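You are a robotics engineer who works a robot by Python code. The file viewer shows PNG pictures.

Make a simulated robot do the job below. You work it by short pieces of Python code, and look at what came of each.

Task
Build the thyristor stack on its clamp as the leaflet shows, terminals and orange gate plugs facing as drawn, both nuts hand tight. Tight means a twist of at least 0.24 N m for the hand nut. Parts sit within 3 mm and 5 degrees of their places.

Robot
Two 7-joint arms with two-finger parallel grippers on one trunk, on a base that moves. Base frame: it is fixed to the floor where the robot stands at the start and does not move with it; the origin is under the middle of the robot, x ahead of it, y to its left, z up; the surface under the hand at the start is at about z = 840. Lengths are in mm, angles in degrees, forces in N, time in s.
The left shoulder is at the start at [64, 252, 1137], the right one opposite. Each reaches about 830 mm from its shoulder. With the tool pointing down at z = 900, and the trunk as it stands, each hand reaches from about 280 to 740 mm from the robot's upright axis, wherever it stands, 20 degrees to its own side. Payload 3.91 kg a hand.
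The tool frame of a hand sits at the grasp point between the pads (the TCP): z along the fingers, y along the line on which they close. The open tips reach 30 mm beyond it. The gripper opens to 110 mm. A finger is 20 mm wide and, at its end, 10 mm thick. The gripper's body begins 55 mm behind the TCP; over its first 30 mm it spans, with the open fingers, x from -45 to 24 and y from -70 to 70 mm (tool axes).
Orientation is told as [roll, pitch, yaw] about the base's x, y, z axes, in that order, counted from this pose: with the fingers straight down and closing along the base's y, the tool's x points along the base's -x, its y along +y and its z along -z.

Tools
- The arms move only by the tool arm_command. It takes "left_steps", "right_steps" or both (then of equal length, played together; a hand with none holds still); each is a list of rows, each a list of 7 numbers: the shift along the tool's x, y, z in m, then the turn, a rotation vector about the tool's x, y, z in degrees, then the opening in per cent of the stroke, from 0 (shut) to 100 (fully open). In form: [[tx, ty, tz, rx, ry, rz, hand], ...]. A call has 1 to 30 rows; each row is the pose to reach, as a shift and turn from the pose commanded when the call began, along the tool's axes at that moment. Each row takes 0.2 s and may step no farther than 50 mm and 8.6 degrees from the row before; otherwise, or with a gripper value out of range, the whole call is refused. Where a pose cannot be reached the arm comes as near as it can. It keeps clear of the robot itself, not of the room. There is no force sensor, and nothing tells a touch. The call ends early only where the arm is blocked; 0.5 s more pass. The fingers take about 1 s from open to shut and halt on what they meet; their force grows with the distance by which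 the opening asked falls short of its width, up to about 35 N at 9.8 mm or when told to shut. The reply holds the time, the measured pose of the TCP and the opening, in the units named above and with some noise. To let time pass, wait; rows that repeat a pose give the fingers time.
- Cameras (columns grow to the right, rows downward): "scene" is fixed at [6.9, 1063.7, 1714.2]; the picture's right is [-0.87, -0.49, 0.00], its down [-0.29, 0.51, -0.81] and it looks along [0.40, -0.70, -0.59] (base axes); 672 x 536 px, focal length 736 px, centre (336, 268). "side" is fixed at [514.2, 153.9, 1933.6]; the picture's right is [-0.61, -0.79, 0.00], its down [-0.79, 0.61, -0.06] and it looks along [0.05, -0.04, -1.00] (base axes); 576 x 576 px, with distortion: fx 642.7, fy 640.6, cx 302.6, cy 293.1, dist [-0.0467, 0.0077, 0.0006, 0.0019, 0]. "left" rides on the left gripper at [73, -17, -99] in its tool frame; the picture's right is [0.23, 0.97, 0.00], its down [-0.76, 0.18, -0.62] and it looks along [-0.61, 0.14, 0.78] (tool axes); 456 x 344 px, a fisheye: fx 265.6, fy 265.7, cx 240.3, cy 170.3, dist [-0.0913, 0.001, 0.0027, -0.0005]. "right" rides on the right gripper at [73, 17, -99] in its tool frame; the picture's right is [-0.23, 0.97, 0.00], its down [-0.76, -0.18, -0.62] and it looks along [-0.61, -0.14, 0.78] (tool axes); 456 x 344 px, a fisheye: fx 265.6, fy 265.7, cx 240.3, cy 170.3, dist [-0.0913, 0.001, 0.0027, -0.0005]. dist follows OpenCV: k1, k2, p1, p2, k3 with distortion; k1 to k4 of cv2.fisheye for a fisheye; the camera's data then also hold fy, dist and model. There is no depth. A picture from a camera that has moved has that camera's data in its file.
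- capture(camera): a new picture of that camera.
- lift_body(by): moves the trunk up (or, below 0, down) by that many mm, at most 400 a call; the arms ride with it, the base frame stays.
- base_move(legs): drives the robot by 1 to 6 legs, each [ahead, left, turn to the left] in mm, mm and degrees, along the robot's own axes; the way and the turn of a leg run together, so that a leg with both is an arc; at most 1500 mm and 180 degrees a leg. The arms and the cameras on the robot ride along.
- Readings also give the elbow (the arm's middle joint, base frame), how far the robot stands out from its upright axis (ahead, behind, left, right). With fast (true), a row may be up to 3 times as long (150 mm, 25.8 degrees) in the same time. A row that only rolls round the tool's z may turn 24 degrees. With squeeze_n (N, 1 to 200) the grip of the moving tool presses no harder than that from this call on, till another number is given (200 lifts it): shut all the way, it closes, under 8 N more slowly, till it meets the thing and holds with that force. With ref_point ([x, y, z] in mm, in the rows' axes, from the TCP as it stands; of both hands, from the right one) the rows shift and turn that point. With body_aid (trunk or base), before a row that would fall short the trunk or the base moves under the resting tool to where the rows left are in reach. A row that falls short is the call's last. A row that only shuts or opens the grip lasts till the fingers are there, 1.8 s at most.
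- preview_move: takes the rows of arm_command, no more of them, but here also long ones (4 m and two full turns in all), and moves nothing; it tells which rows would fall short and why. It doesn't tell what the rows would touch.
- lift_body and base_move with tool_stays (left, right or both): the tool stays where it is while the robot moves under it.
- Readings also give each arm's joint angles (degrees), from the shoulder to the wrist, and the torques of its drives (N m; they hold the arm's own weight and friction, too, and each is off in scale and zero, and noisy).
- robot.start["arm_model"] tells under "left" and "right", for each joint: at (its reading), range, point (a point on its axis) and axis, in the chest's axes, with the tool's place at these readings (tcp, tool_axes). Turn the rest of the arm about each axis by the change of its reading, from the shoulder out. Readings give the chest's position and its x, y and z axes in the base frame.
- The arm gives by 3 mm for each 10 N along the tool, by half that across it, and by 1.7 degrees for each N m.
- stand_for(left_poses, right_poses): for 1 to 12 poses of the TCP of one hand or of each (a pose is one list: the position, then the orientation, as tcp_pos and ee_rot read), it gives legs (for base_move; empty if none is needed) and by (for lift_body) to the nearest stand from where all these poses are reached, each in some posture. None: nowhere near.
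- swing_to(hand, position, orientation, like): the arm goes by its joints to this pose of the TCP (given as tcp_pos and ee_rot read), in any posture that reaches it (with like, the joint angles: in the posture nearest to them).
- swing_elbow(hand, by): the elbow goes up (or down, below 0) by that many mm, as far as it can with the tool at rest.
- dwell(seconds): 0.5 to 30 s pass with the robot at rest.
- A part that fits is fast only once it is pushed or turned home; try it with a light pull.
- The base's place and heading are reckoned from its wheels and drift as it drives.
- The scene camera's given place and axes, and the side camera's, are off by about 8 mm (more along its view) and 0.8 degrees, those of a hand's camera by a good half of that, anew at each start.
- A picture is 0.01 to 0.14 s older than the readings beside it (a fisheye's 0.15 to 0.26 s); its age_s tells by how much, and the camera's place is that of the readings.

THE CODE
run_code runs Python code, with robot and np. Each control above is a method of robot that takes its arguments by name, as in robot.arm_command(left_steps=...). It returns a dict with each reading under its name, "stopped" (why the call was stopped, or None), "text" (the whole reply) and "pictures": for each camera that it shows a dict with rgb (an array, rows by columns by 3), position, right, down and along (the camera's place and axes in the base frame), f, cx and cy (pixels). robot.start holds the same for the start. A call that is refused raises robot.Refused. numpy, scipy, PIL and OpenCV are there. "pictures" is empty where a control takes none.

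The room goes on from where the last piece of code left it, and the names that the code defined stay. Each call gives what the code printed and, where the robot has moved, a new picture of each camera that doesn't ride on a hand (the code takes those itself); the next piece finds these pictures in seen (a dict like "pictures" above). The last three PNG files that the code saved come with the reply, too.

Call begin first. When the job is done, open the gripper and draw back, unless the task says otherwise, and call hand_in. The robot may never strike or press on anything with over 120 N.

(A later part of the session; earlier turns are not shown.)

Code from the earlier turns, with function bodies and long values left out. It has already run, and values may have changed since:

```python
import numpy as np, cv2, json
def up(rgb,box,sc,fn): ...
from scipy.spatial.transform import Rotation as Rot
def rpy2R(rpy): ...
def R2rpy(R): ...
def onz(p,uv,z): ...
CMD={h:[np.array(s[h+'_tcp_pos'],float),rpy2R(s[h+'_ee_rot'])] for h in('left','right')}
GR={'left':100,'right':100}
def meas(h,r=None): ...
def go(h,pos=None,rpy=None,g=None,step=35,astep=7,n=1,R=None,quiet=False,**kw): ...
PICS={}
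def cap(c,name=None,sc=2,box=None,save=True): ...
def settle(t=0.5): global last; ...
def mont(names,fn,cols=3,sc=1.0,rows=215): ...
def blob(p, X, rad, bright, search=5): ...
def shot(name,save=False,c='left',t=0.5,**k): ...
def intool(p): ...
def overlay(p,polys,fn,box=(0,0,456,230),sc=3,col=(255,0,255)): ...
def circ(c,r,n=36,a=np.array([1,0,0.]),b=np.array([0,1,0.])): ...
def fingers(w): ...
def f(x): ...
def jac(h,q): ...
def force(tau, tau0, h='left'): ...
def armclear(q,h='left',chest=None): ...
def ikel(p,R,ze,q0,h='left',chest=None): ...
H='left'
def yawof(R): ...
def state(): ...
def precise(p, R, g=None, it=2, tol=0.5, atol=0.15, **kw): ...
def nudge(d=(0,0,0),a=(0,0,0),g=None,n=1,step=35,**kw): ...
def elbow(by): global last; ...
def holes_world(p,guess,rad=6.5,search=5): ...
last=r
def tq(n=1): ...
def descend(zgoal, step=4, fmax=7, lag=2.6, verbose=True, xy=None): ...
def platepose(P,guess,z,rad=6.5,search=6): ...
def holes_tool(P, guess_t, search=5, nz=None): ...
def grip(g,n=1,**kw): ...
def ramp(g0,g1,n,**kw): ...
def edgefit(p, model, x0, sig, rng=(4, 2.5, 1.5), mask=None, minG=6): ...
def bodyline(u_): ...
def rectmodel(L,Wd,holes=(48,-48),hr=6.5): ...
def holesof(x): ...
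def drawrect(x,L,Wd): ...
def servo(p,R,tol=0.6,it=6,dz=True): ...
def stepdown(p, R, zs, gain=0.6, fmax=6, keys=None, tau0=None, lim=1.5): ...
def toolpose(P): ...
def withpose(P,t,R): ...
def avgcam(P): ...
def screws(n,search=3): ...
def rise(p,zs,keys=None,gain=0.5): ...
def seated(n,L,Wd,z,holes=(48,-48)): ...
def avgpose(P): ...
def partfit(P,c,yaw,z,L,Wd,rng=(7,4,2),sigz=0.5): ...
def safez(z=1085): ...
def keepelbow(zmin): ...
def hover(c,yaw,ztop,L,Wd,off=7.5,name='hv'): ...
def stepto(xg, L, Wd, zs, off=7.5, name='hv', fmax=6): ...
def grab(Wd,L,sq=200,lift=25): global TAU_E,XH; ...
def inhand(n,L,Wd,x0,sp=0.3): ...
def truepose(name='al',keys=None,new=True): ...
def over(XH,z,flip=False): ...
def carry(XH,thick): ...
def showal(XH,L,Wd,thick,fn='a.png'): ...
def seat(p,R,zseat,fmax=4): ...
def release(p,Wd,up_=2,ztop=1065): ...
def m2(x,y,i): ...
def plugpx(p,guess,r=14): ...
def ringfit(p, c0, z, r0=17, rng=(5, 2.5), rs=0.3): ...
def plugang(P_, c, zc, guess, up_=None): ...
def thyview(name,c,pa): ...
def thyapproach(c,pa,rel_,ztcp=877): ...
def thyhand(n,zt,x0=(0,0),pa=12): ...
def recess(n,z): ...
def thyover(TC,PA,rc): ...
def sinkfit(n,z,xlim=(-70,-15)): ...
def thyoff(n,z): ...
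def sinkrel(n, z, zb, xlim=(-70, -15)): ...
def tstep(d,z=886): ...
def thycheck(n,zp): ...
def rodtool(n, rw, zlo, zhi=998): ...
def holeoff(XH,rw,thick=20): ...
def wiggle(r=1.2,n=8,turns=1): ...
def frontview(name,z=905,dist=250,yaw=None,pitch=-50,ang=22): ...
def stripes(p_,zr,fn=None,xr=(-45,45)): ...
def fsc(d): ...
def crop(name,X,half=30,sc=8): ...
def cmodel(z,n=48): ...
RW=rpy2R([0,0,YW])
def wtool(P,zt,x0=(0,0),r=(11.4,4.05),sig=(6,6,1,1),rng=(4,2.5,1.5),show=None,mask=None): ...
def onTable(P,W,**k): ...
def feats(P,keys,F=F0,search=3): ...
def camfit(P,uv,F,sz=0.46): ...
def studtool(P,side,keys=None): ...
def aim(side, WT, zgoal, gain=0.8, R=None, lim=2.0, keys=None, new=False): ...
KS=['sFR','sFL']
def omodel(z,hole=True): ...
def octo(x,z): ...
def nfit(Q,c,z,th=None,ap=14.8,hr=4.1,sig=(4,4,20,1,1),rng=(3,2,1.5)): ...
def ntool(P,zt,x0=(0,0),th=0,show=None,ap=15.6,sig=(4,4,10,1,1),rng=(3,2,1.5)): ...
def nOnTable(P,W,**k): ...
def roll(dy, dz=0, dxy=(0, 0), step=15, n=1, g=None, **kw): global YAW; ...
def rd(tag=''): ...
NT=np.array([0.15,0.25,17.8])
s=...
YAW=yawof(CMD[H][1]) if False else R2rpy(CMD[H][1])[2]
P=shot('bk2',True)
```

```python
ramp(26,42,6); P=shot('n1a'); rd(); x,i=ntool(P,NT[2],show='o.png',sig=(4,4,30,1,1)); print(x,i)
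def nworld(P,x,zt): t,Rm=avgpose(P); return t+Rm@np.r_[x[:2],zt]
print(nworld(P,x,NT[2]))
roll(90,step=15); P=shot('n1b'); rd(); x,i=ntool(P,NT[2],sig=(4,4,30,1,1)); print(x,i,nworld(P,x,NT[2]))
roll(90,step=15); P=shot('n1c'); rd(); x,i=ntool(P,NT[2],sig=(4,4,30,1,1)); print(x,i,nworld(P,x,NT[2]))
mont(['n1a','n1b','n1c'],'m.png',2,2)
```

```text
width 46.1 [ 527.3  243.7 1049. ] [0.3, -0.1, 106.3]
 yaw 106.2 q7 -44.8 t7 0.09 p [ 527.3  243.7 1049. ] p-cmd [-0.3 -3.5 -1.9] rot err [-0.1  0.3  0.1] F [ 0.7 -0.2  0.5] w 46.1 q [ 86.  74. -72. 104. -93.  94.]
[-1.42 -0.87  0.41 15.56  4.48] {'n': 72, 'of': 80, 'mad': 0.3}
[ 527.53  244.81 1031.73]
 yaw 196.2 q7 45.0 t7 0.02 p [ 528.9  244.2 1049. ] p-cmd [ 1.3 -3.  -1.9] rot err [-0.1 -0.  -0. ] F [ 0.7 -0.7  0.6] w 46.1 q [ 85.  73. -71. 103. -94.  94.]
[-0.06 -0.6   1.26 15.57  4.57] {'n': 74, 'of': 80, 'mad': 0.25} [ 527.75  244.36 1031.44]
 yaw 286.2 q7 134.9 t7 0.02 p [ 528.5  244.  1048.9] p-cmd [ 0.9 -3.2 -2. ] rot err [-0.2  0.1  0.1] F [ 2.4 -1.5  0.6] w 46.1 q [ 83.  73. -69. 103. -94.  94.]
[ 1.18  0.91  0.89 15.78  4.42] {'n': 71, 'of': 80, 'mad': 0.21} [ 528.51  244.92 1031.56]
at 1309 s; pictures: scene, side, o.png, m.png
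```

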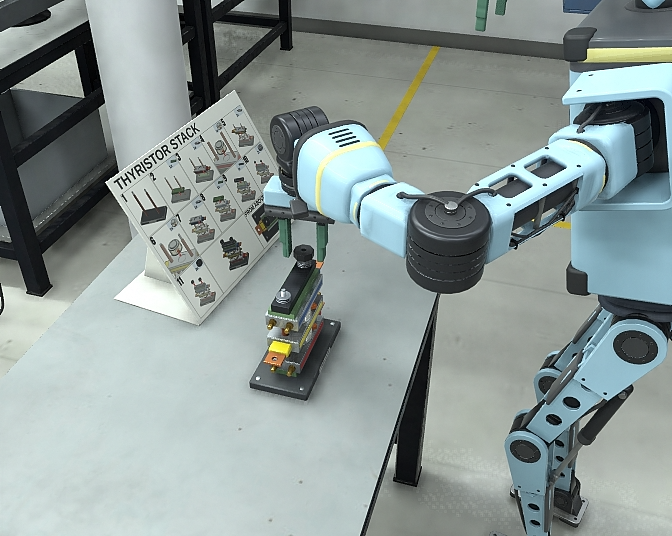

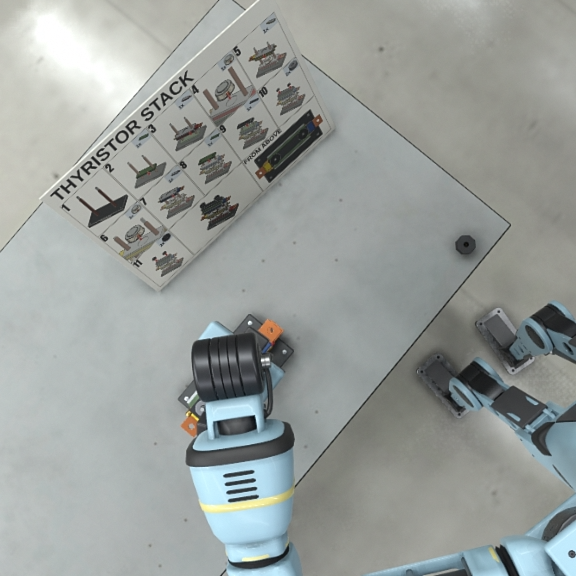

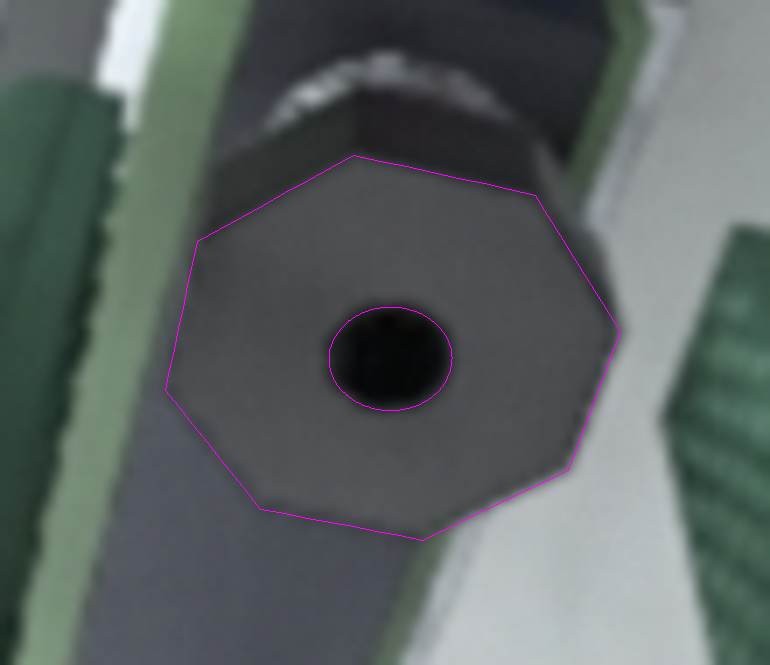

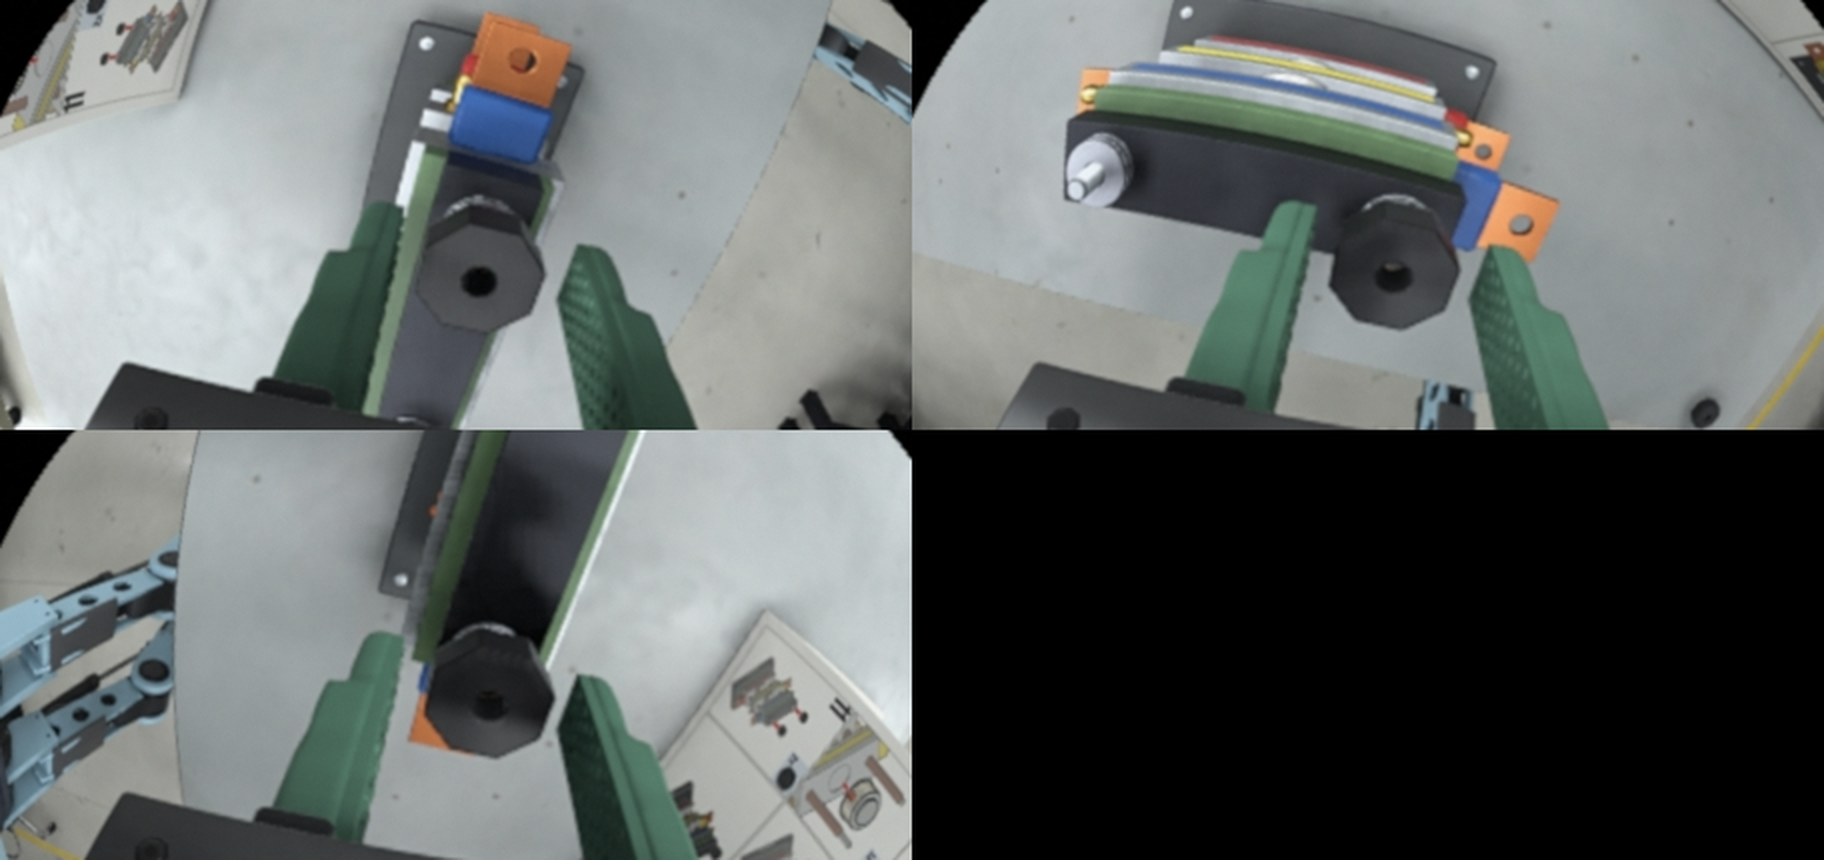

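```python
def centre(ztop,tol=0.5,it=4,show=None):
    for k in range(it):
        P=shot('nc'); t,Rm=avgpose(P); zt=t[2]-ztop; x,i=ntool(P,zt,sig=(4,4,30,1,1),show=show); e=x[:2]-[0.1,0.2]
        print('  nut in tool',x.round(2),'zt',round(zt,1),i)
        if np.abs(e).max()<tol or k==it-1: break
        d=Rm@np.r_[e,0]; nudge(0.8*d*[1,1,0],n=2)
    return x,zt
x,zt=centre(1031.6); roll(-x[2]); settle(); TAU0=tq(3); rd('open')
ramp(42,26,5,squeeze_n=200); grip(0,2); settle(); rd('shut')
for k in range(6):
    r=roll(-15,dz=-1.25*15/360,step=7.5); settle(); t7,F,e=rd()
    if r['stopped'] or abs(t7-0.07)>0.25 or np.abs(F[:3]).max()>10: print('check'); break
P=shot('nc'); print(ntool(P,zt,sig=(4,4,30,1,1),show='o.png'))
```

```text
nut in tool [ 1.03  0.93  0.72 15.8   4.55] zt 17.8 {'n': 68, 'of': 80, 'mad': 0.24}
  nut in tool [-0.21  0.23  1.2  15.77  4.5 ] zt 17.6 {'n': 71, 'of': 80, 'mad': 0.16}
open yaw 285.0 q7 133.6 t7 0.08 p [ 528.1  245.8 1049.8] p-cmd [ 0.1 -2.2 -1.1] rot err [-0.1  0.1  0.1] F [-0.2  0.  -0.2] w 46.1 q [ 83.  74. -69. 103. -94.  94.]
width 31.2 [ 528.1  245.8 1049.8] [-0.1, -0.3, -74.9]
width 30.4 [ 527.8  244.9 1049.8] [-0.1, -0.3, -74.9]
shut yaw 285.0 q7 133.6 t7 0.08 p [ 527.8  244.9 1049.7] p-cmd [-0.2 -3.1 -1.2] rot err [-0.3 -0.   0.2] F [-0.3  0.1  0.2] w 30.4 q [ 84.  74. -69. 103. -94.  94.]
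 yaw 270.0 q7 118.3 t7 0.11 p [ 528.1  245.8 1050.3] p-cmd [ 0.1 -2.2 -0.5] rot err [-0.2  0.  -0.1] F [0.8 0.4 0.1] w 30.4 q [ 83.  73. -69. 103. -94.  95.]
 yaw 255.0 q7 103.7 t7 0.13 p [ 528.1  245.8 1050.1] p-cmd [ 0.1 -2.2 -0.7] rot err [-0.1  0.1  0.2] F [ 0.5 -0.2 -1. ] w 30.4 q [ 83.  73. -69. 103. -94.  95.]
 yaw 240.0 q7 88.5 t7 0.07 p [ 528.2  245.7 1049.9] p-cmd [ 0.2 -2.3 -0.8] rot err [-0.  -0.  -0.1] F [-2.8  0.8 -0. ] w 30.4 q [ 86.  74. -72. 103. -93.  94.]
 yaw 225.0 q7 73.5 t7 0.1 p [ 528.3  245.7 1049.9] p-cmd [ 0.3 -2.3 -0.8] rot err [ 0.  0. -0.] F [-0.4  0.5 -0.2] w 30.4 q [ 86.  74. -72. 103. -93.  94.]
 yaw 210.0 q7 58.5 t7 0.06 p [ 528.4  245.5 1049.8] p-cmd [ 0.4 -2.5 -0.8] rot err [ 0.   0.3 -0.3] F [-2.   2.6  0.5] w 30.4 q [ 86.  73. -71. 103. -94.  94.]
 yaw 195.0 q7 43.7 t7 0.04 p [ 528.4  245.5 1049.8] p-cmd [ 0.4 -2.5 -0.8] rot err [ 0.1  0.2 -0. ] F [-2.7  2.8  0.1] w 30.4 q [ 85.  73. -71. 103. -94.  95.]
(array([-0.49,  0.32,  0.37, 15.51,  4.65]), {'n': 72, 'of': 80, 'mad': 0.25})
at 1325 s; pictures: scene, side, o.png
```

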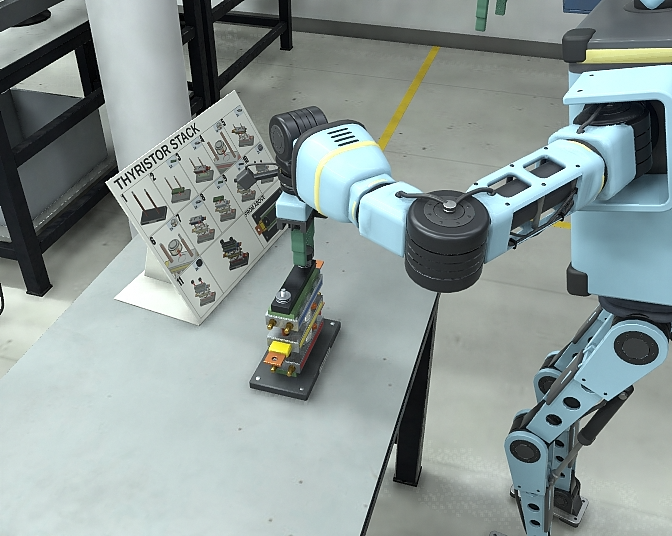

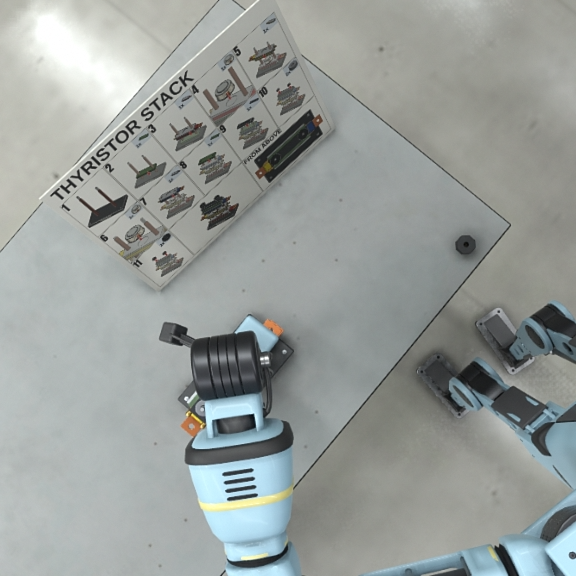

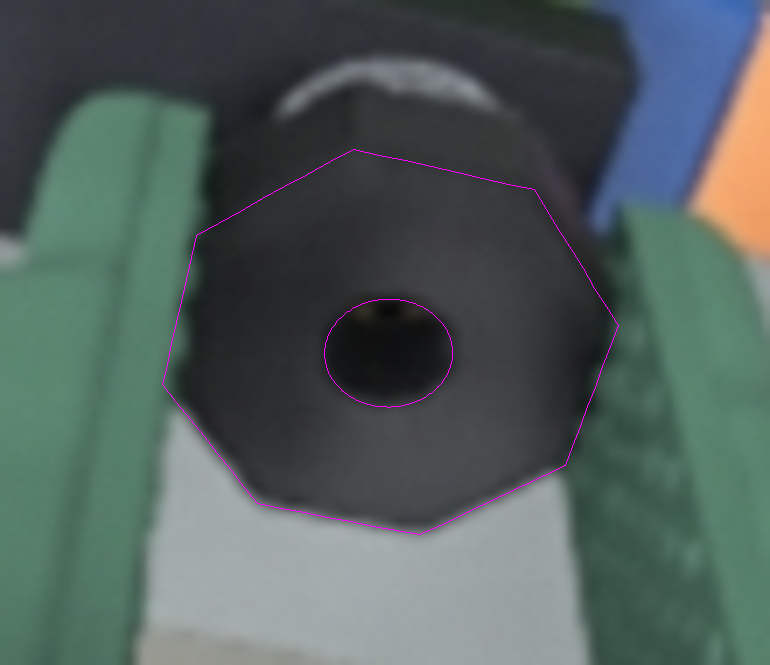

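```python
def stroke(yend,stepdeg=20,pitch=1.25,tmax=0.15,fz=1.0,verbose=True):
    while YAW>yend+0.5:
        d=min(stepdeg,YAW-yend); F=force(tq(),TAU0); dz=-pitch*d/360+np.clip(0.08*(F[2]-fz),-0.3,0.3)
        r=roll(-d,dz=dz,step=7.5); settle(); t7,F,e=rd()
        if r['stopped'] or abs(t7-0.07)>tmax or np.abs(F[:3]).max()>10: print('check'); return False
    return True
ok=stroke(15)
P=shot('al'); print(studtool(P,'R',KS)[:2]); print(ntool(P,zt,sig=(4,4,30,1,1),show='o.png'))
```

```text
yaw 175.0 q7 23.8 t7 0.08 p [ 528.9  244.5 1049.1] p-cmd [ 0.9 -3.5 -1.3] rot err [ 0.1  0.3 -0. ] F [-0.2  0.1 -0.2] w 30.4 q [ 85.  73. -70. 103. -94.  95.]
 yaw 155.0 q7 4.0 t7 0.08 p [ 528.9  244.4 1049. ] p-cmd [ 0.9 -3.6 -1.2] rot err [0.1 0.2 0.3] F [-0.4  0.3  0.3] w 30.4 q [ 84.  73. -70. 103. -94.  95.]
 yaw 135.0 q7 -16.1 t7 0.1 p [ 528.8  244.3 1049. ] p-cmd [ 0.8 -3.7 -1.1] rot err [ 0.2  0.1 -0. ] F [-1.7  0.6 -0.5] w 30.4 q [ 86.  74. -72. 103. -94.  94.]
 yaw 115.0 q7 -36.0 t7 0.08 p [ 528.8  244.3 1048.9] p-cmd [ 0.8 -3.7 -1. ] rot err [0.3 0.1 0.1] F [-0.9  0.1 -0.3] w 30.4 q [ 86.  74. -72. 103. -94.  94.]
 yaw 95.0 q7 -56.0 t7 0.12 p [ 528.7  244.3 1048.8] p-cmd [ 0.7 -3.7 -0.9] rot err [ 0.1 -0.   0.2] F [-1.3  0.6 -0.3] w 30.4 q [ 85.  74. -71. 103. -94.  94.]
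 yaw 75.0 q7 -76.2 t7 0.12 p [ 528.6  244.3 1048.8] p-cmd [ 0.6 -3.7 -0.7] rot err [ 0.1  0.  -0. ] F [-0.2  0.8  3.2] w 30.4 q [ 85.  74. -71. 103. -94.  94.]
 yaw 55.0 q7 -96.0 t7 0.03 p [ 528.5  244.4 1048.7] p-cmd [ 0.5 -3.6 -1. ] rot err [ 0.2 -0.1  0.4] F [-0.2  0.6  2.6] w 30.4 q [ 84.  74. -70. 103. -94.  94.]
 yaw 35.0 q7 -116.1 t7 0.06 p [ 528.   245.2 1048.6] p-cmd [ 0.  -2.8 -1.1] rot err [ 0.1 -0.1  0.1] F [-3.7 -0.4  0.3] w 30.4 q [ 88.  74. -74. 104. -93.  93.]
 yaw 15.0 q7 -136.1 t7 0.1 p [ 528.   245.3 1048.6] p-cmd [ 0.  -2.7 -1. ] rot err [ 0.1 -0.1  0.1] F [-2.5  0.5 -0.5] w 30.4 q [ 87.  74. -73. 104. -93.  93.]
(array([ 0.2 , -0.24, 25.21]), array([ 528.35,  244.62, 1048.21]))
(array([-0.59,  0.36,  1.28, 15.44,  4.49]), {'n': 73, 'of': 80, 'mad': 0.18})
at 1339 s; pictures: scene, side, o.png
```

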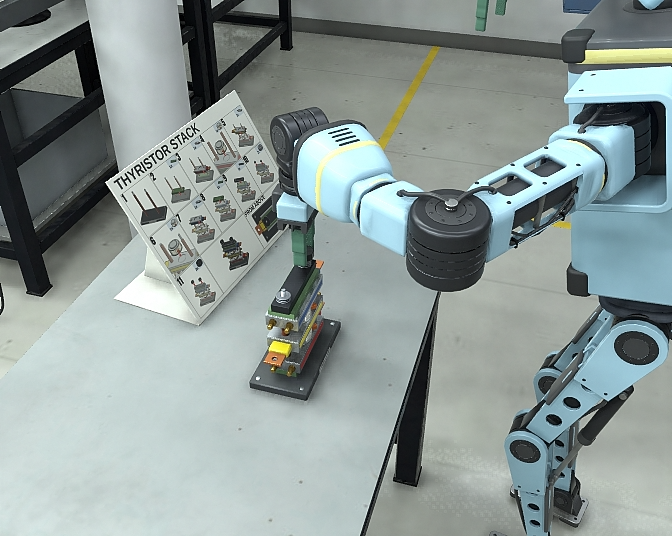

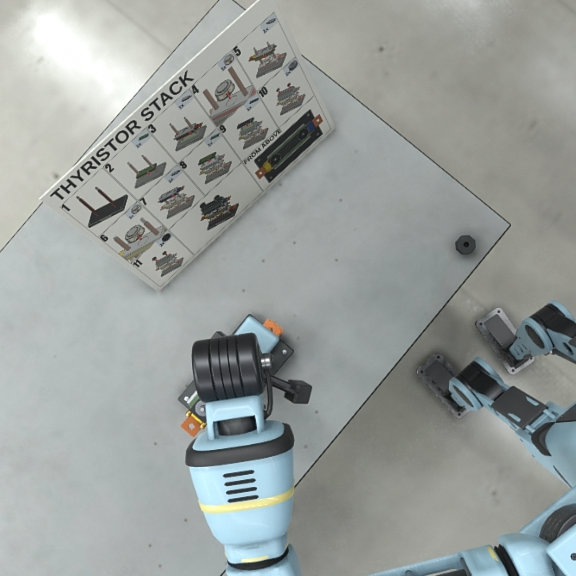

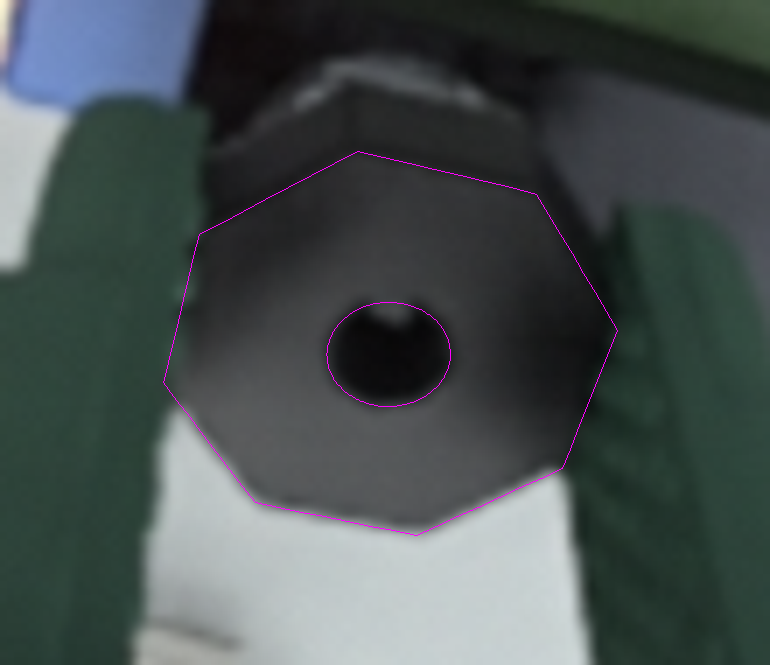

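```python
nudge((0,0,2.5),n=2); settle(); rd('pull'); nudge((0,0,-2.5),n=2); settle(); rd('back')
def regrip(ztop,back=270,zt_want=17.6):
    global TAU0
    ramp(26,42,4)
    dz=(ztop+zt_want+1.1)-CMD[H][0][2]
    r=roll(back,dz=0,step=22.5); 
    if abs(dz)>0.4: nudge((0,0,dz),n=1)
    x,zt=centre(ztop); roll(-(x[2]-0.5)); settle(); TAU0=tq(2); rd('open')
    ramp(42,26,5,squeeze_n=200); grip(0,2); settle(); rd('shut'); return x,zt
ZR=1030.6
x,zt=regrip(ZR)
ok=stroke(15,stepdeg=30)
P=shot('al'); print(studtool(P,'R',KS)[:2]); print(ntool(P,zt,sig=(4,4,30,1,1),show='o.png'))
```

```text
pull yaw 15.0 q7 -136.0 t7 0.05 p [ 528.   245.3 1048.6] p-cmd [ 0.  -2.7 -3.5] rot err [0.1 0.  0.1] F [ -4.1  -1.4 -11.7] w 30.4 q [ 87.  74. -73. 104. -93.  93.]
back yaw 15.0 q7 -136.1 t7 0.11 p [ 528.   245.3 1048.6] p-cmd [ 0.  -2.7 -1. ] rot err [0.1 0.  0.1] F [-1.6 -0.6 -5.8] w 30.4 q [ 87.  74. -73. 104. -93.  93.]
width 46.5 [ 527.8  245.1 1048.6] [0.0, -0.2, 15.2]
  nut in tool [ 0.38 -0.1   0.07 15.66  4.27] zt 17.5 {'n': 75, 'of': 80, 'mad': 0.19}
open yaw 285.4 q7 133.6 t7 0.05 p [ 529.5  246.3 1047.6] p-cmd [ 1.5 -1.7 -2. ] rot err [-0.2  0.1 -0.2] F [-0.1 -0.1  0.2] w 46.5 q [ 85.  73. -71. 103. -94.  94.]
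width 31.0 [ 529.2  246.2 1047.6] [-0.4, -0.3, -74.3]
width 30.5 [ 529.2  246.2 1047.6] [-0.4, -0.4, -74.3]
shut yaw 285.4 q7 134.2 t7 0.08 p [ 529.2  246.2 1047.6] p-cmd [ 1.2 -1.8 -2. ] rot err [-0.4  0.2  0.3] F [-0.6 -0.   0. ] w 30.5 q [ 85.  74. -71. 103. -93.  94.]
 yaw 255.4 q7 104.1 t7 0.11 p [ 527.9  244.8 1048.3] p-cmd [-0.1 -3.2 -1.1] rot err [-0.2  0.2  0.2] F [0.7 0.4 0.1] w 30.5 q [ 84.  73. -70. 103. -94.  95.]
 yaw 225.4 q7 74.2 t7 0.08 p [ 527.7  244.9 1048.2] p-cmd [-0.3 -3.1 -1. ] rot err [0.1 0.2 0.1] F [-0.6 -0.   0. ] w 30.5 q [ 84.  73. -69. 103. -94.  95.]
 yaw 195.4 q7 44.3 t7 0.05 p [ 527.6  245.  1048.1] p-cmd [-0.4 -3.  -0.9] rot err [ 0.2  0.2 -0. ] F [-1.6  2.9  0.4] w 30.5 q [ 86.  74. -72. 103. -94.  94.]
 yaw 165.4 q7 14.3 t7 0.05 p [ 527.5  245.1 1048. ] p-cmd [-0.5 -2.9 -0.9] rot err [ 0.3 -0.1 -0.1] F [-0.7  1.2  2.4] w 30.5 q [ 86.  74. -72. 104. -94.  94.]
 yaw 135.4 q7 -15.9 t7 0.02 p [ 527.6  245.3 1047.9] p-cmd [-0.4 -2.7 -1. ] rot err [ 0.2  0.1 -0.1] F [-2.6  2.2  2.3] w 30.5 q [ 85.  74. -71. 104. -94.  94.]
 yaw 105.4 q7 -45.6 t7 0.02 p [ 528.4  245.2 1048.7] p-cmd [ 0.4 -2.8 -0.2] rot err [ 0.2 -0.1 -0. ] F [-2.   3.1  2.6] w 30.5 q [ 86.  74. -73. 103. -94.  94.]
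 yaw 75.4 q7 -75.9 t7 0.16 p [ 528.6  245.2 1048.6] p-cmd [ 0.6 -2.8 -0.3] rot err [ 0.2 -0.1 -0.1] F [-2.5 -0.2 -0.6] w 30.5 q [ 86.  74. -72. 103. -94.  94.]
 yaw 45.4 q7 -105.7 t7 0.08 p [ 528.8  245.2 1048.5] p-cmd [ 0.8 -2.8 -0.2] rot err [-0.  -0.   0.4] F [-0.6  0.5  2. ] w 30.5 q [ 85.  74. -72. 103. -94.  94.]
 yaw 15.4 q7 -135.7 t7 0.14 p [ 528.9  245.  1048.4] p-cmd [ 0.9 -3.  -0.3] rot err [-0.  -0.1  0.2] F [-2.2  0.3 -0.4] w 30.5 q [ 87.  74. -74. 103. -93.  93.]
(array([ 0.9 , -0.1 , 24.26]), array([ 529.07,  244.67, 1047.27]))
(array([ 0.21,  0.27,  0.56, 15.38,  4.37]), {'n': 74, 'of': 80, 'mad': 0.19})
at 1369 s; pictures: scene, side, o.png
```

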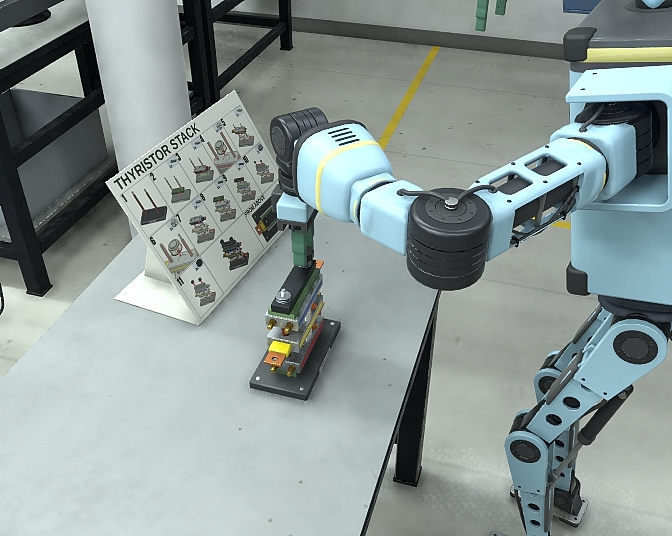

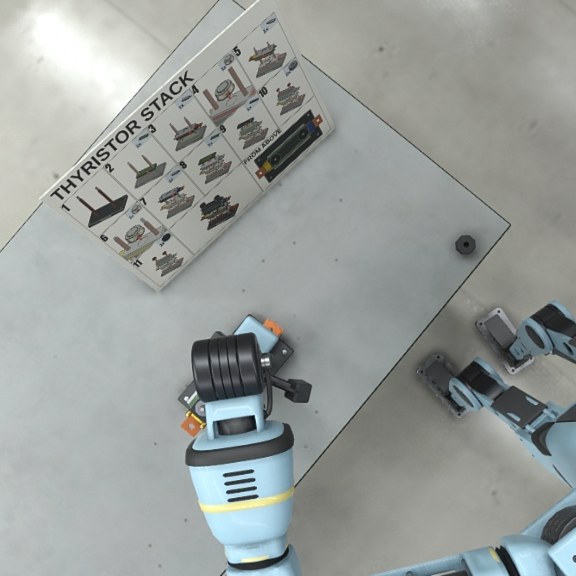

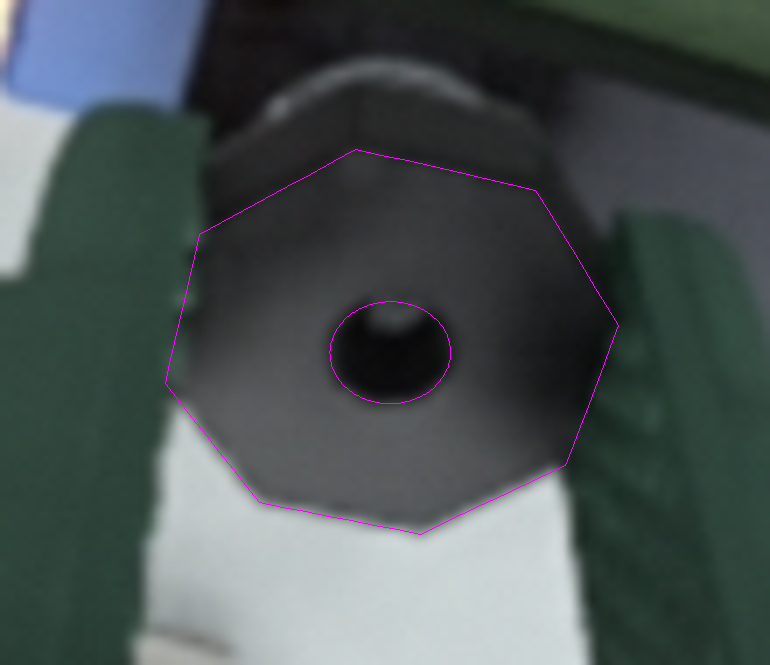

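```python
ZR=1029.7
x,zt=regrip(ZR)
ok=stroke(15,stepdeg=30)
P=shot('al'); print(studtool(P,'R',KS)[:2]); print(ntool(P,zt,sig=(4,4,30,1,1),show='o.png'))
if ok:
    ZR-=0.94; FLAT_R=YAW; PR_CMD=CMD[H][0].copy()
    ramp(26,42,4); nudge((0,0,20),step=7); nudge((0,0,22),step=12); rd()
```

```text
width 46.6 [ 527.   245.3 1048.7] [-0.1, -0.2, 15.6]
  nut in tool [ 0.83  0.08  0.09 15.75  4.47] zt 17.5 {'n': 77, 'of': 80, 'mad': 0.21}
  nut in tool [-0.58  0.46 -0.16 15.88  4.52] zt 18.2 {'n': 76, 'of': 80, 'mad': 0.2}
  nut in tool [-0.52  0.44  0.25 15.9   4.52] zt 18.2 {'n': 76, 'of': 80, 'mad': 0.24}
  nut in tool [-0.53  0.4   0.44 15.88  4.5 ] zt 18.2 {'n': 74, 'of': 80, 'mad': 0.13}
open yaw 285.5 q7 134.3 t7 0.09 p [ 529.2  244.7 1047.7] p-cmd [ 0.8 -3.  -1. ] rot err [0.1 0.2 0.1] F [ 0.2 -0.1  0. ] w 46.6 q [ 83.  73. -69. 103. -94.  95.]
width 31.2 [ 528.9  244.7 1047.6] [-0.2, 0.0, -74.4]
width 30.3 [ 528.9  244.7 1047.6] [-0.2, 0.0, -74.4]
shut yaw 285.5 q7 134.3 t7 0.05 p [ 528.9  244.7 1047.6] p-cmd [ 0.5 -3.  -1.1] rot err [0.1 0.2 0.1] F [-0.5 -0.3  0.3] w 30.3 q [ 83.  73. -69. 103. -94.  95.]
 yaw 255.5 q7 104.2 t7 0.03 p [ 527.   243.9 1046.8] p-cmd [-1.4 -3.8 -1.7] rot err [ 0.2  0.3 -0.1] F [-4.1  1.1  0.5] w 30.3 q [ 85.  73. -71. 103. -94.  94.]
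 yaw 225.5 q7 74.3 t7 0.05 p [ 526.5  244.2 1046.7] p-cmd [-1.9 -3.5 -1.7] rot err [ 0.2  0.  -0. ] F [-2.7 -0.1 -0.6] w 30.3 q [ 84.  73. -70. 103. -94.  94.]
 yaw 195.5 q7 44.2 t7 0.05 p [ 526.5  243.7 1046.2] p-cmd [-1.9 -4.  -1.9] rot err [ 0.2 -0.1 -0.1] F [-3.5 -0.2 -0.5] w 30.3 q [ 83.  73. -70. 103. -94.  94.]
 yaw 165.5 q7 14.5 t7 0.05 p [ 527.1  245.7 1046.1] p-cmd [-1.3 -2.  -1.8] rot err [0.2 0.1 0.2] F [-5.6  1.7 -0.4] w 30.3 q [ 86.  74. -73. 103. -94.  94.]
 yaw 135.5 q7 -15.7 t7 0.06 p [ 527.3  246.1 1046. ] p-cmd [-1.1 -1.6 -1.7] rot err [ 0.2 -0.1 -0. ] F [-3.2  3.4 -0.4] w 30.3 q [ 86.  74. -72. 104. -94.  94.]
 yaw 105.5 q7 -45.7 t7 0.05 p [ 528.   247.1 1047.2] p-cmd [-0.4 -0.6 -0.3] rot err [ 0.  -0.1 -0. ] F [-3.7  4.8  1.8] w 30.3 q [ 85.  74. -71. 104. -94.  94.]
 yaw 75.5 q7 -75.5 t7 0.07 p [ 528.7  246.1 1045.9] p-cmd [ 0.3 -1.6 -1.5] rot err [-0.  -0.   0.2] F [-2.9  4.7 -0.5] w 30.3 q [ 87.  74. -74. 103. -94.  93.]
 yaw 45.5 q7 -105.7 t7 0.04 p [ 529.1  245.9 1045.8] p-cmd [ 0.7 -1.8 -1.4] rot err [ 0.1 -0.2  0.2] F [-0.1  4.1  2.1] w 30.3 q [ 86.  74. -73. 103. -94.  93.]
 yaw 15.5 q7 -135.8 t7 0.08 p [ 529.3  245.7 1046.7] p-cmd [ 0.9 -2.  -0.5] rot err [-0.  -0.1  0.1] F [ 0.4  2.2 -0.2] w 30.3 q [ 85.  74. -72. 103. -94.  93.]
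 yaw 15.0 q7 -136.4 t7 0.04 p [ 529.3  245.7 1046.7] p-cmd [ 0.9 -2.  -0.4] rot err [ 0.  -0.2 -0. ] F [ 0.5  2.2 -0.5] w 30.3 q [ 85.  74. -72. 103. -94.  93.]
(array([ 1.39, -0.35, 23.07]), array([ 529.46,  245.06, 1046.08]))
(array([ 0.14,  0.58, -0.32, 15.56,  4.53]), {'n': 77, 'of': 80, 'mad': 0.2})
width 46.3 [ 528.7  244.  1045.9] [-0.1, -0.3, 15.3]
 yaw 15.0 q7 -135.9 t7 0.09 p [ 528.5  245.4 1089. ] p-cmd [ 0.1 -2.3 -0.1] rot err [ 0.  -0.2  0.3] F [-3.7  1.1 -0. ] w 46.3 q [ 89.  73. -69. 103. -92.  99.]
at 1405 s; pictures: scene, side, o.png
```

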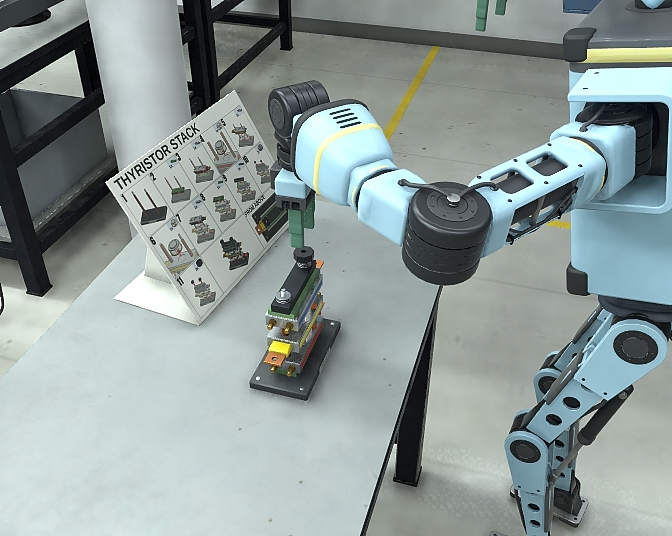

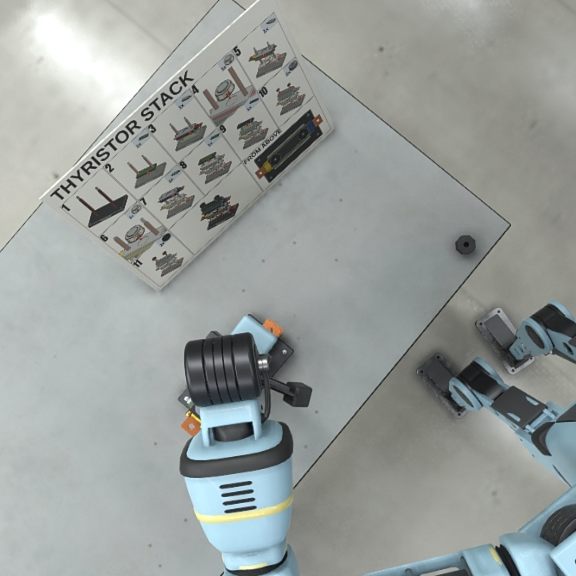

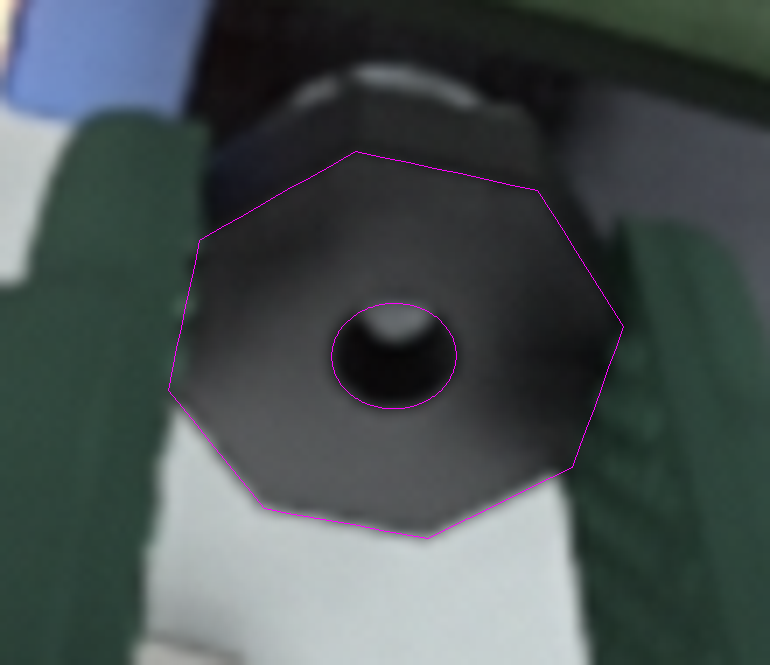

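```python
go(H,(460,100,1090),R=RW,quiet=True); state()
go(H,(456,-154,1060),R=RW,quiet=True); state(); print(last['left_joint angles'],last['stopped'])
go(H,(456,-154,990),R=RW,quiet=True); state(); print(last['left_joint angles'],last['stopped'])
P=shot('n2',True)
```

```text
clr 212 elbow [289.1, 344.4, 1222.0] chest z 1246.9
clr 155 elbow [445.8, 143.3, 1195.7] chest z 1248.2
[92.2, 20.8, -79.5, 115.2, -94.8, 100.1, -73.9] None
clr 129 elbow [435.7, 150.3, 1162.7] chest z 1248.0
[85.9, 21.5, -85.6, 114.1, -103.6, 94.7, -75.8] None
at 1410 s; pictures: scene, side, n2.png
```

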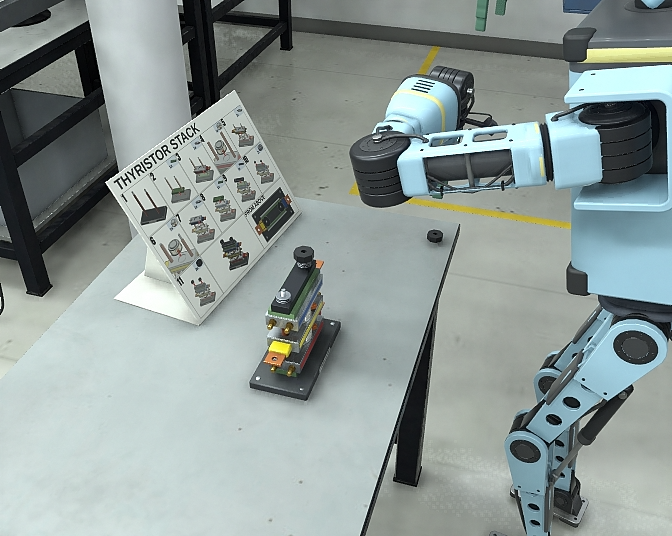

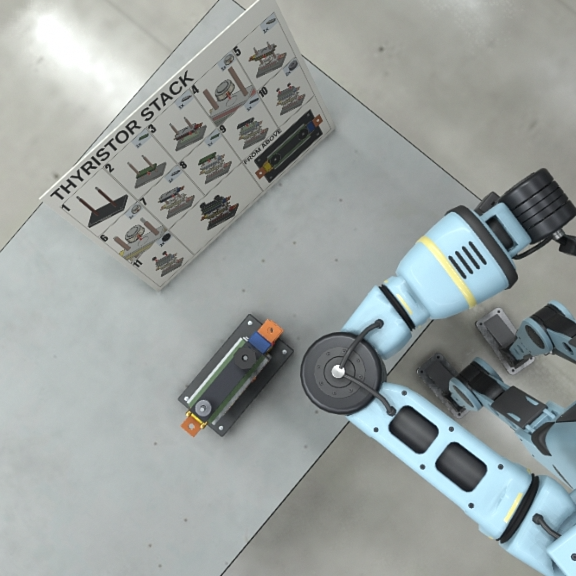

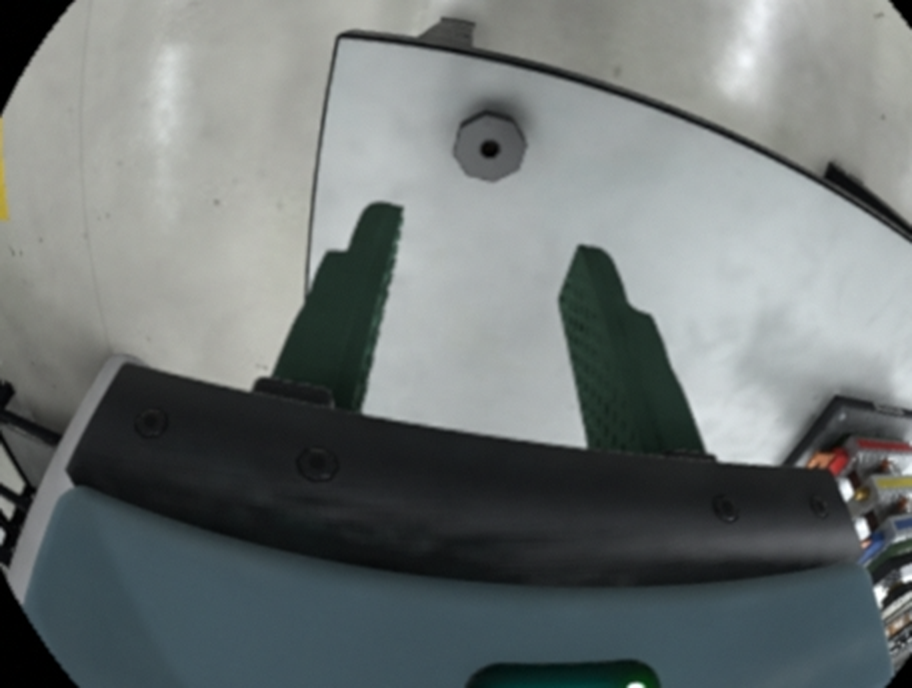

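```python
N2=np.array([456.5,-154,856.1])
Q=avgcam(PICS['n2']); b=blob(Q,N2,4.1,False,6); c=onz(Q,b[0],856.1); x,i=nfit(Q,c,856.1,ap=15.6,hr=4.3); print(c,x,i)
th=(x[2]-10+22.5)%45-22.5+10; print(th); RN=rpy2R([0,0,th]); N2[:2]=x[:2]
go(H,(N2[0],N2[1],950),R=RN,quiet=True); state()
go(H,(N2[0],N2[1],915),R=RN,quiet=True); state()
precise((N2[0],N2[1],896),RN); P=shot('hv',True); x,zt,i,w=nOnTable(P,N2,show='o.png'); print(x,zt,i,w); state()
```

```text
[ 456.06 -153.4   856.1 ] [ 456.04 -153.53   10.79   15.78    4.18] {'n': 78, 'of': 80, 'mad': 0.13}
10.79069067638892
clr 118 elbow [428.0, 149.5, 1143.5] chest z 1248.0
clr 111 elbow [424.2, 148.9, 1124.4] chest z 1248.0
at [ 456.3 -155.   897. ] [0.2, -0.5, 10.6] miss [ 0.26 -1.47  1.  ] w 46.3
[-1.12 -0.04 -0.16 15.79  4.42] 41.19677718371841 {'n': 77, 'of': 80, 'mad': 0.19} [ 457.   -154.57  856.1 ]
clr 109 elbow [419.2, 150.9, 1117.1] chest z 1248.0
at 1415 s; pictures: scene, side, hv.png, o.png
```

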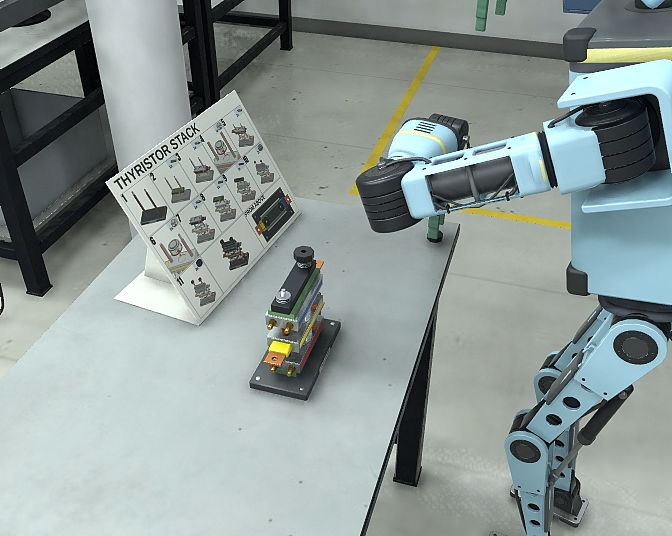

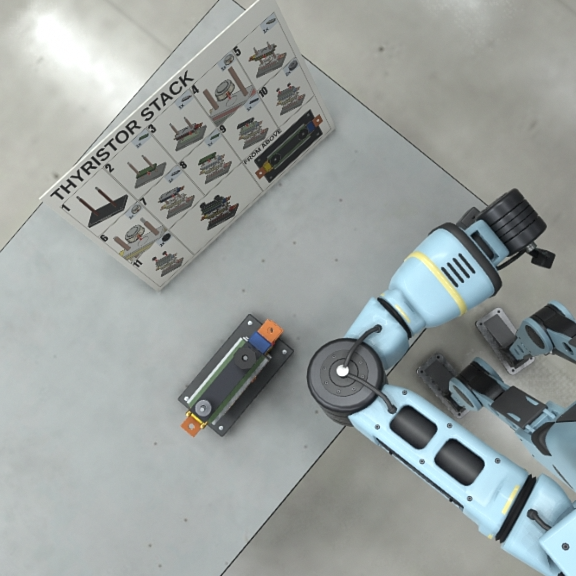

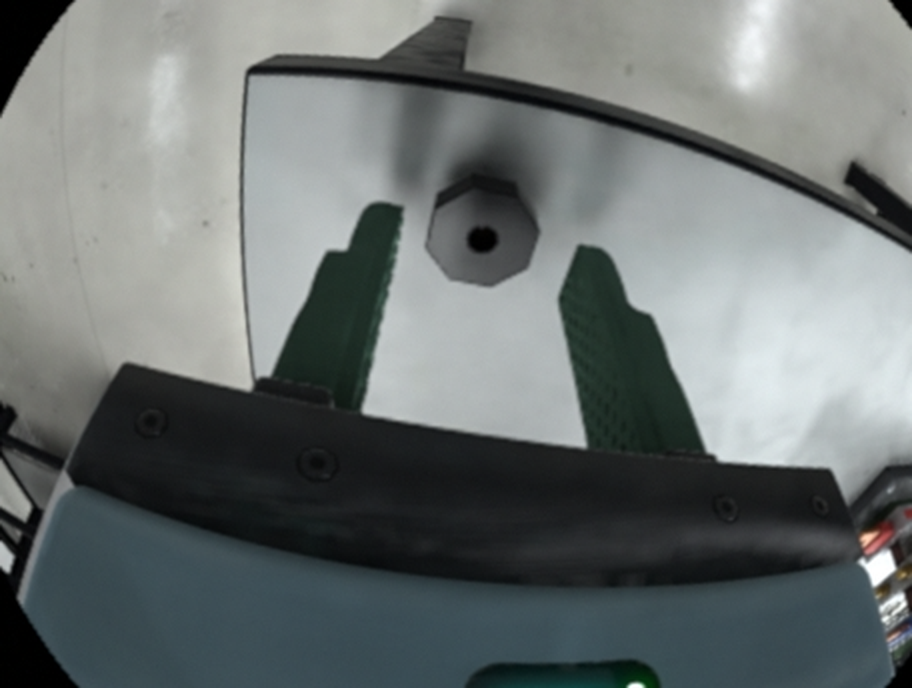

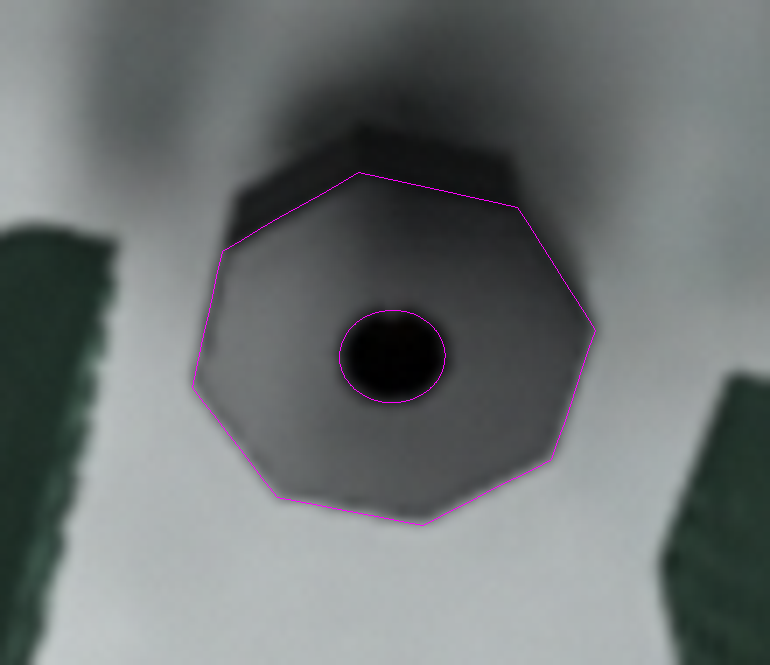

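```python
tau0=tq(); ZO=[]
for zg in (886,879,873.8):
    d=RN@np.r_[x[:2],0]*0.8; z=avgpose(P)[0][2] if not ZO else CMD[H][0][2]+np.mean(ZO)
    a=np.degrees(Rot.from_matrix(RN@meas(H)[1].T).as_rotvec()); a[np.abs(a)<0.15]=0
    nudge((d[0],d[1],zg-z),0.6*a,step=4,n=2); P=shot('hv'); ZO.append(avgpose(P)[0][2]-CMD[H][0][2]); x,zt,i,w=nOnTable(P,N2); print(x,zt,i,w,avgpose(P)[0],np.round(ZO,2),last['left_ee_rot'],force(tq(),tau0).round(1))
state()
if np.abs(x[:2]).max()<1.2 and abs(x[2])<3:
    ramp(GR[H],26,6,squeeze_n=200); grip(0,3); P=shot('held0'); print('w',last['left_grip_width'],avgpose(P)[0],force(tq(),tau0).round(1))
    ZN=CMD[H][0][2]+np.mean(ZO)-856.1; print(ZN, ntool(P,ZN))
    nudge((0,0,25),step=7); P=shot('held'); print('w',last['left_grip_width']); x,i=ntool(P,ZN,show='o.png'); print(x,i)
    NT=np.r_[x[:2],ZN]
```

```text
[ 0.99 -0.5   0.75 15.49  4.36] 29.22973538303433 {'n': 79, 'of': 80, 'mad': 0.2} [ 455.72 -153.79  856.1 ] [ 456.66 -153.09  885.33] [-1.86] [0.0, 0.3, 11.0] [ 0.6 -0.1  0.   0.   0.1  0. ]
[-1.58  0.28  1.01 15.71  4.39] 25.334174838339194 {'n': 78, 'of': 80, 'mad': 0.16} [ 457.04 -153.38  856.1 ] [ 455.62 -153.93  881.44] [-1.86  0.57] [0.0, 0.3, 11.0] [ 0.9 -0.9 -0.   0.2  0.1  0. ]
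[ 0.94 -0.62  0.23 15.55  4.35] 17.808825762085828 {'n': 78, 'of': 80, 'mad': 0.12} [ 455.88 -154.69  856.1 ] [ 456.64 -153.86  873.91] [-1.86  0.57 -0.53] [-0.3, -0.2, 10.8] [ 1.3 -0.5  0.2  0.1  0.2  0. ]
clr 107 elbow [416.2, 150.6, 1107.9] chest z 1248.0
width 31.2 [ 457.6 -154.2  874.2] [-0.3, -0.2, 10.8]
width 30.7 [ 457.6 -154.2  874.2] [-0.2, -0.2, 10.8]
w 30.7 [ 457.1  -154.35  873.92] [ 0.9  0.1 -0.2 -0.   0.2  0. ]
17.737130892170967 (array([ 1.32,  0.26,  0.44, 15.45,  4.38]), {'n': 76, 'of': 80, 'mad': 0.2})
w 30.7
[ 1.34  0.33 -0.23 15.41  4.39] {'n': 66, 'of': 80, 'mad': 0.28}
at 1427 s; pictures: scene, side, o.png
```

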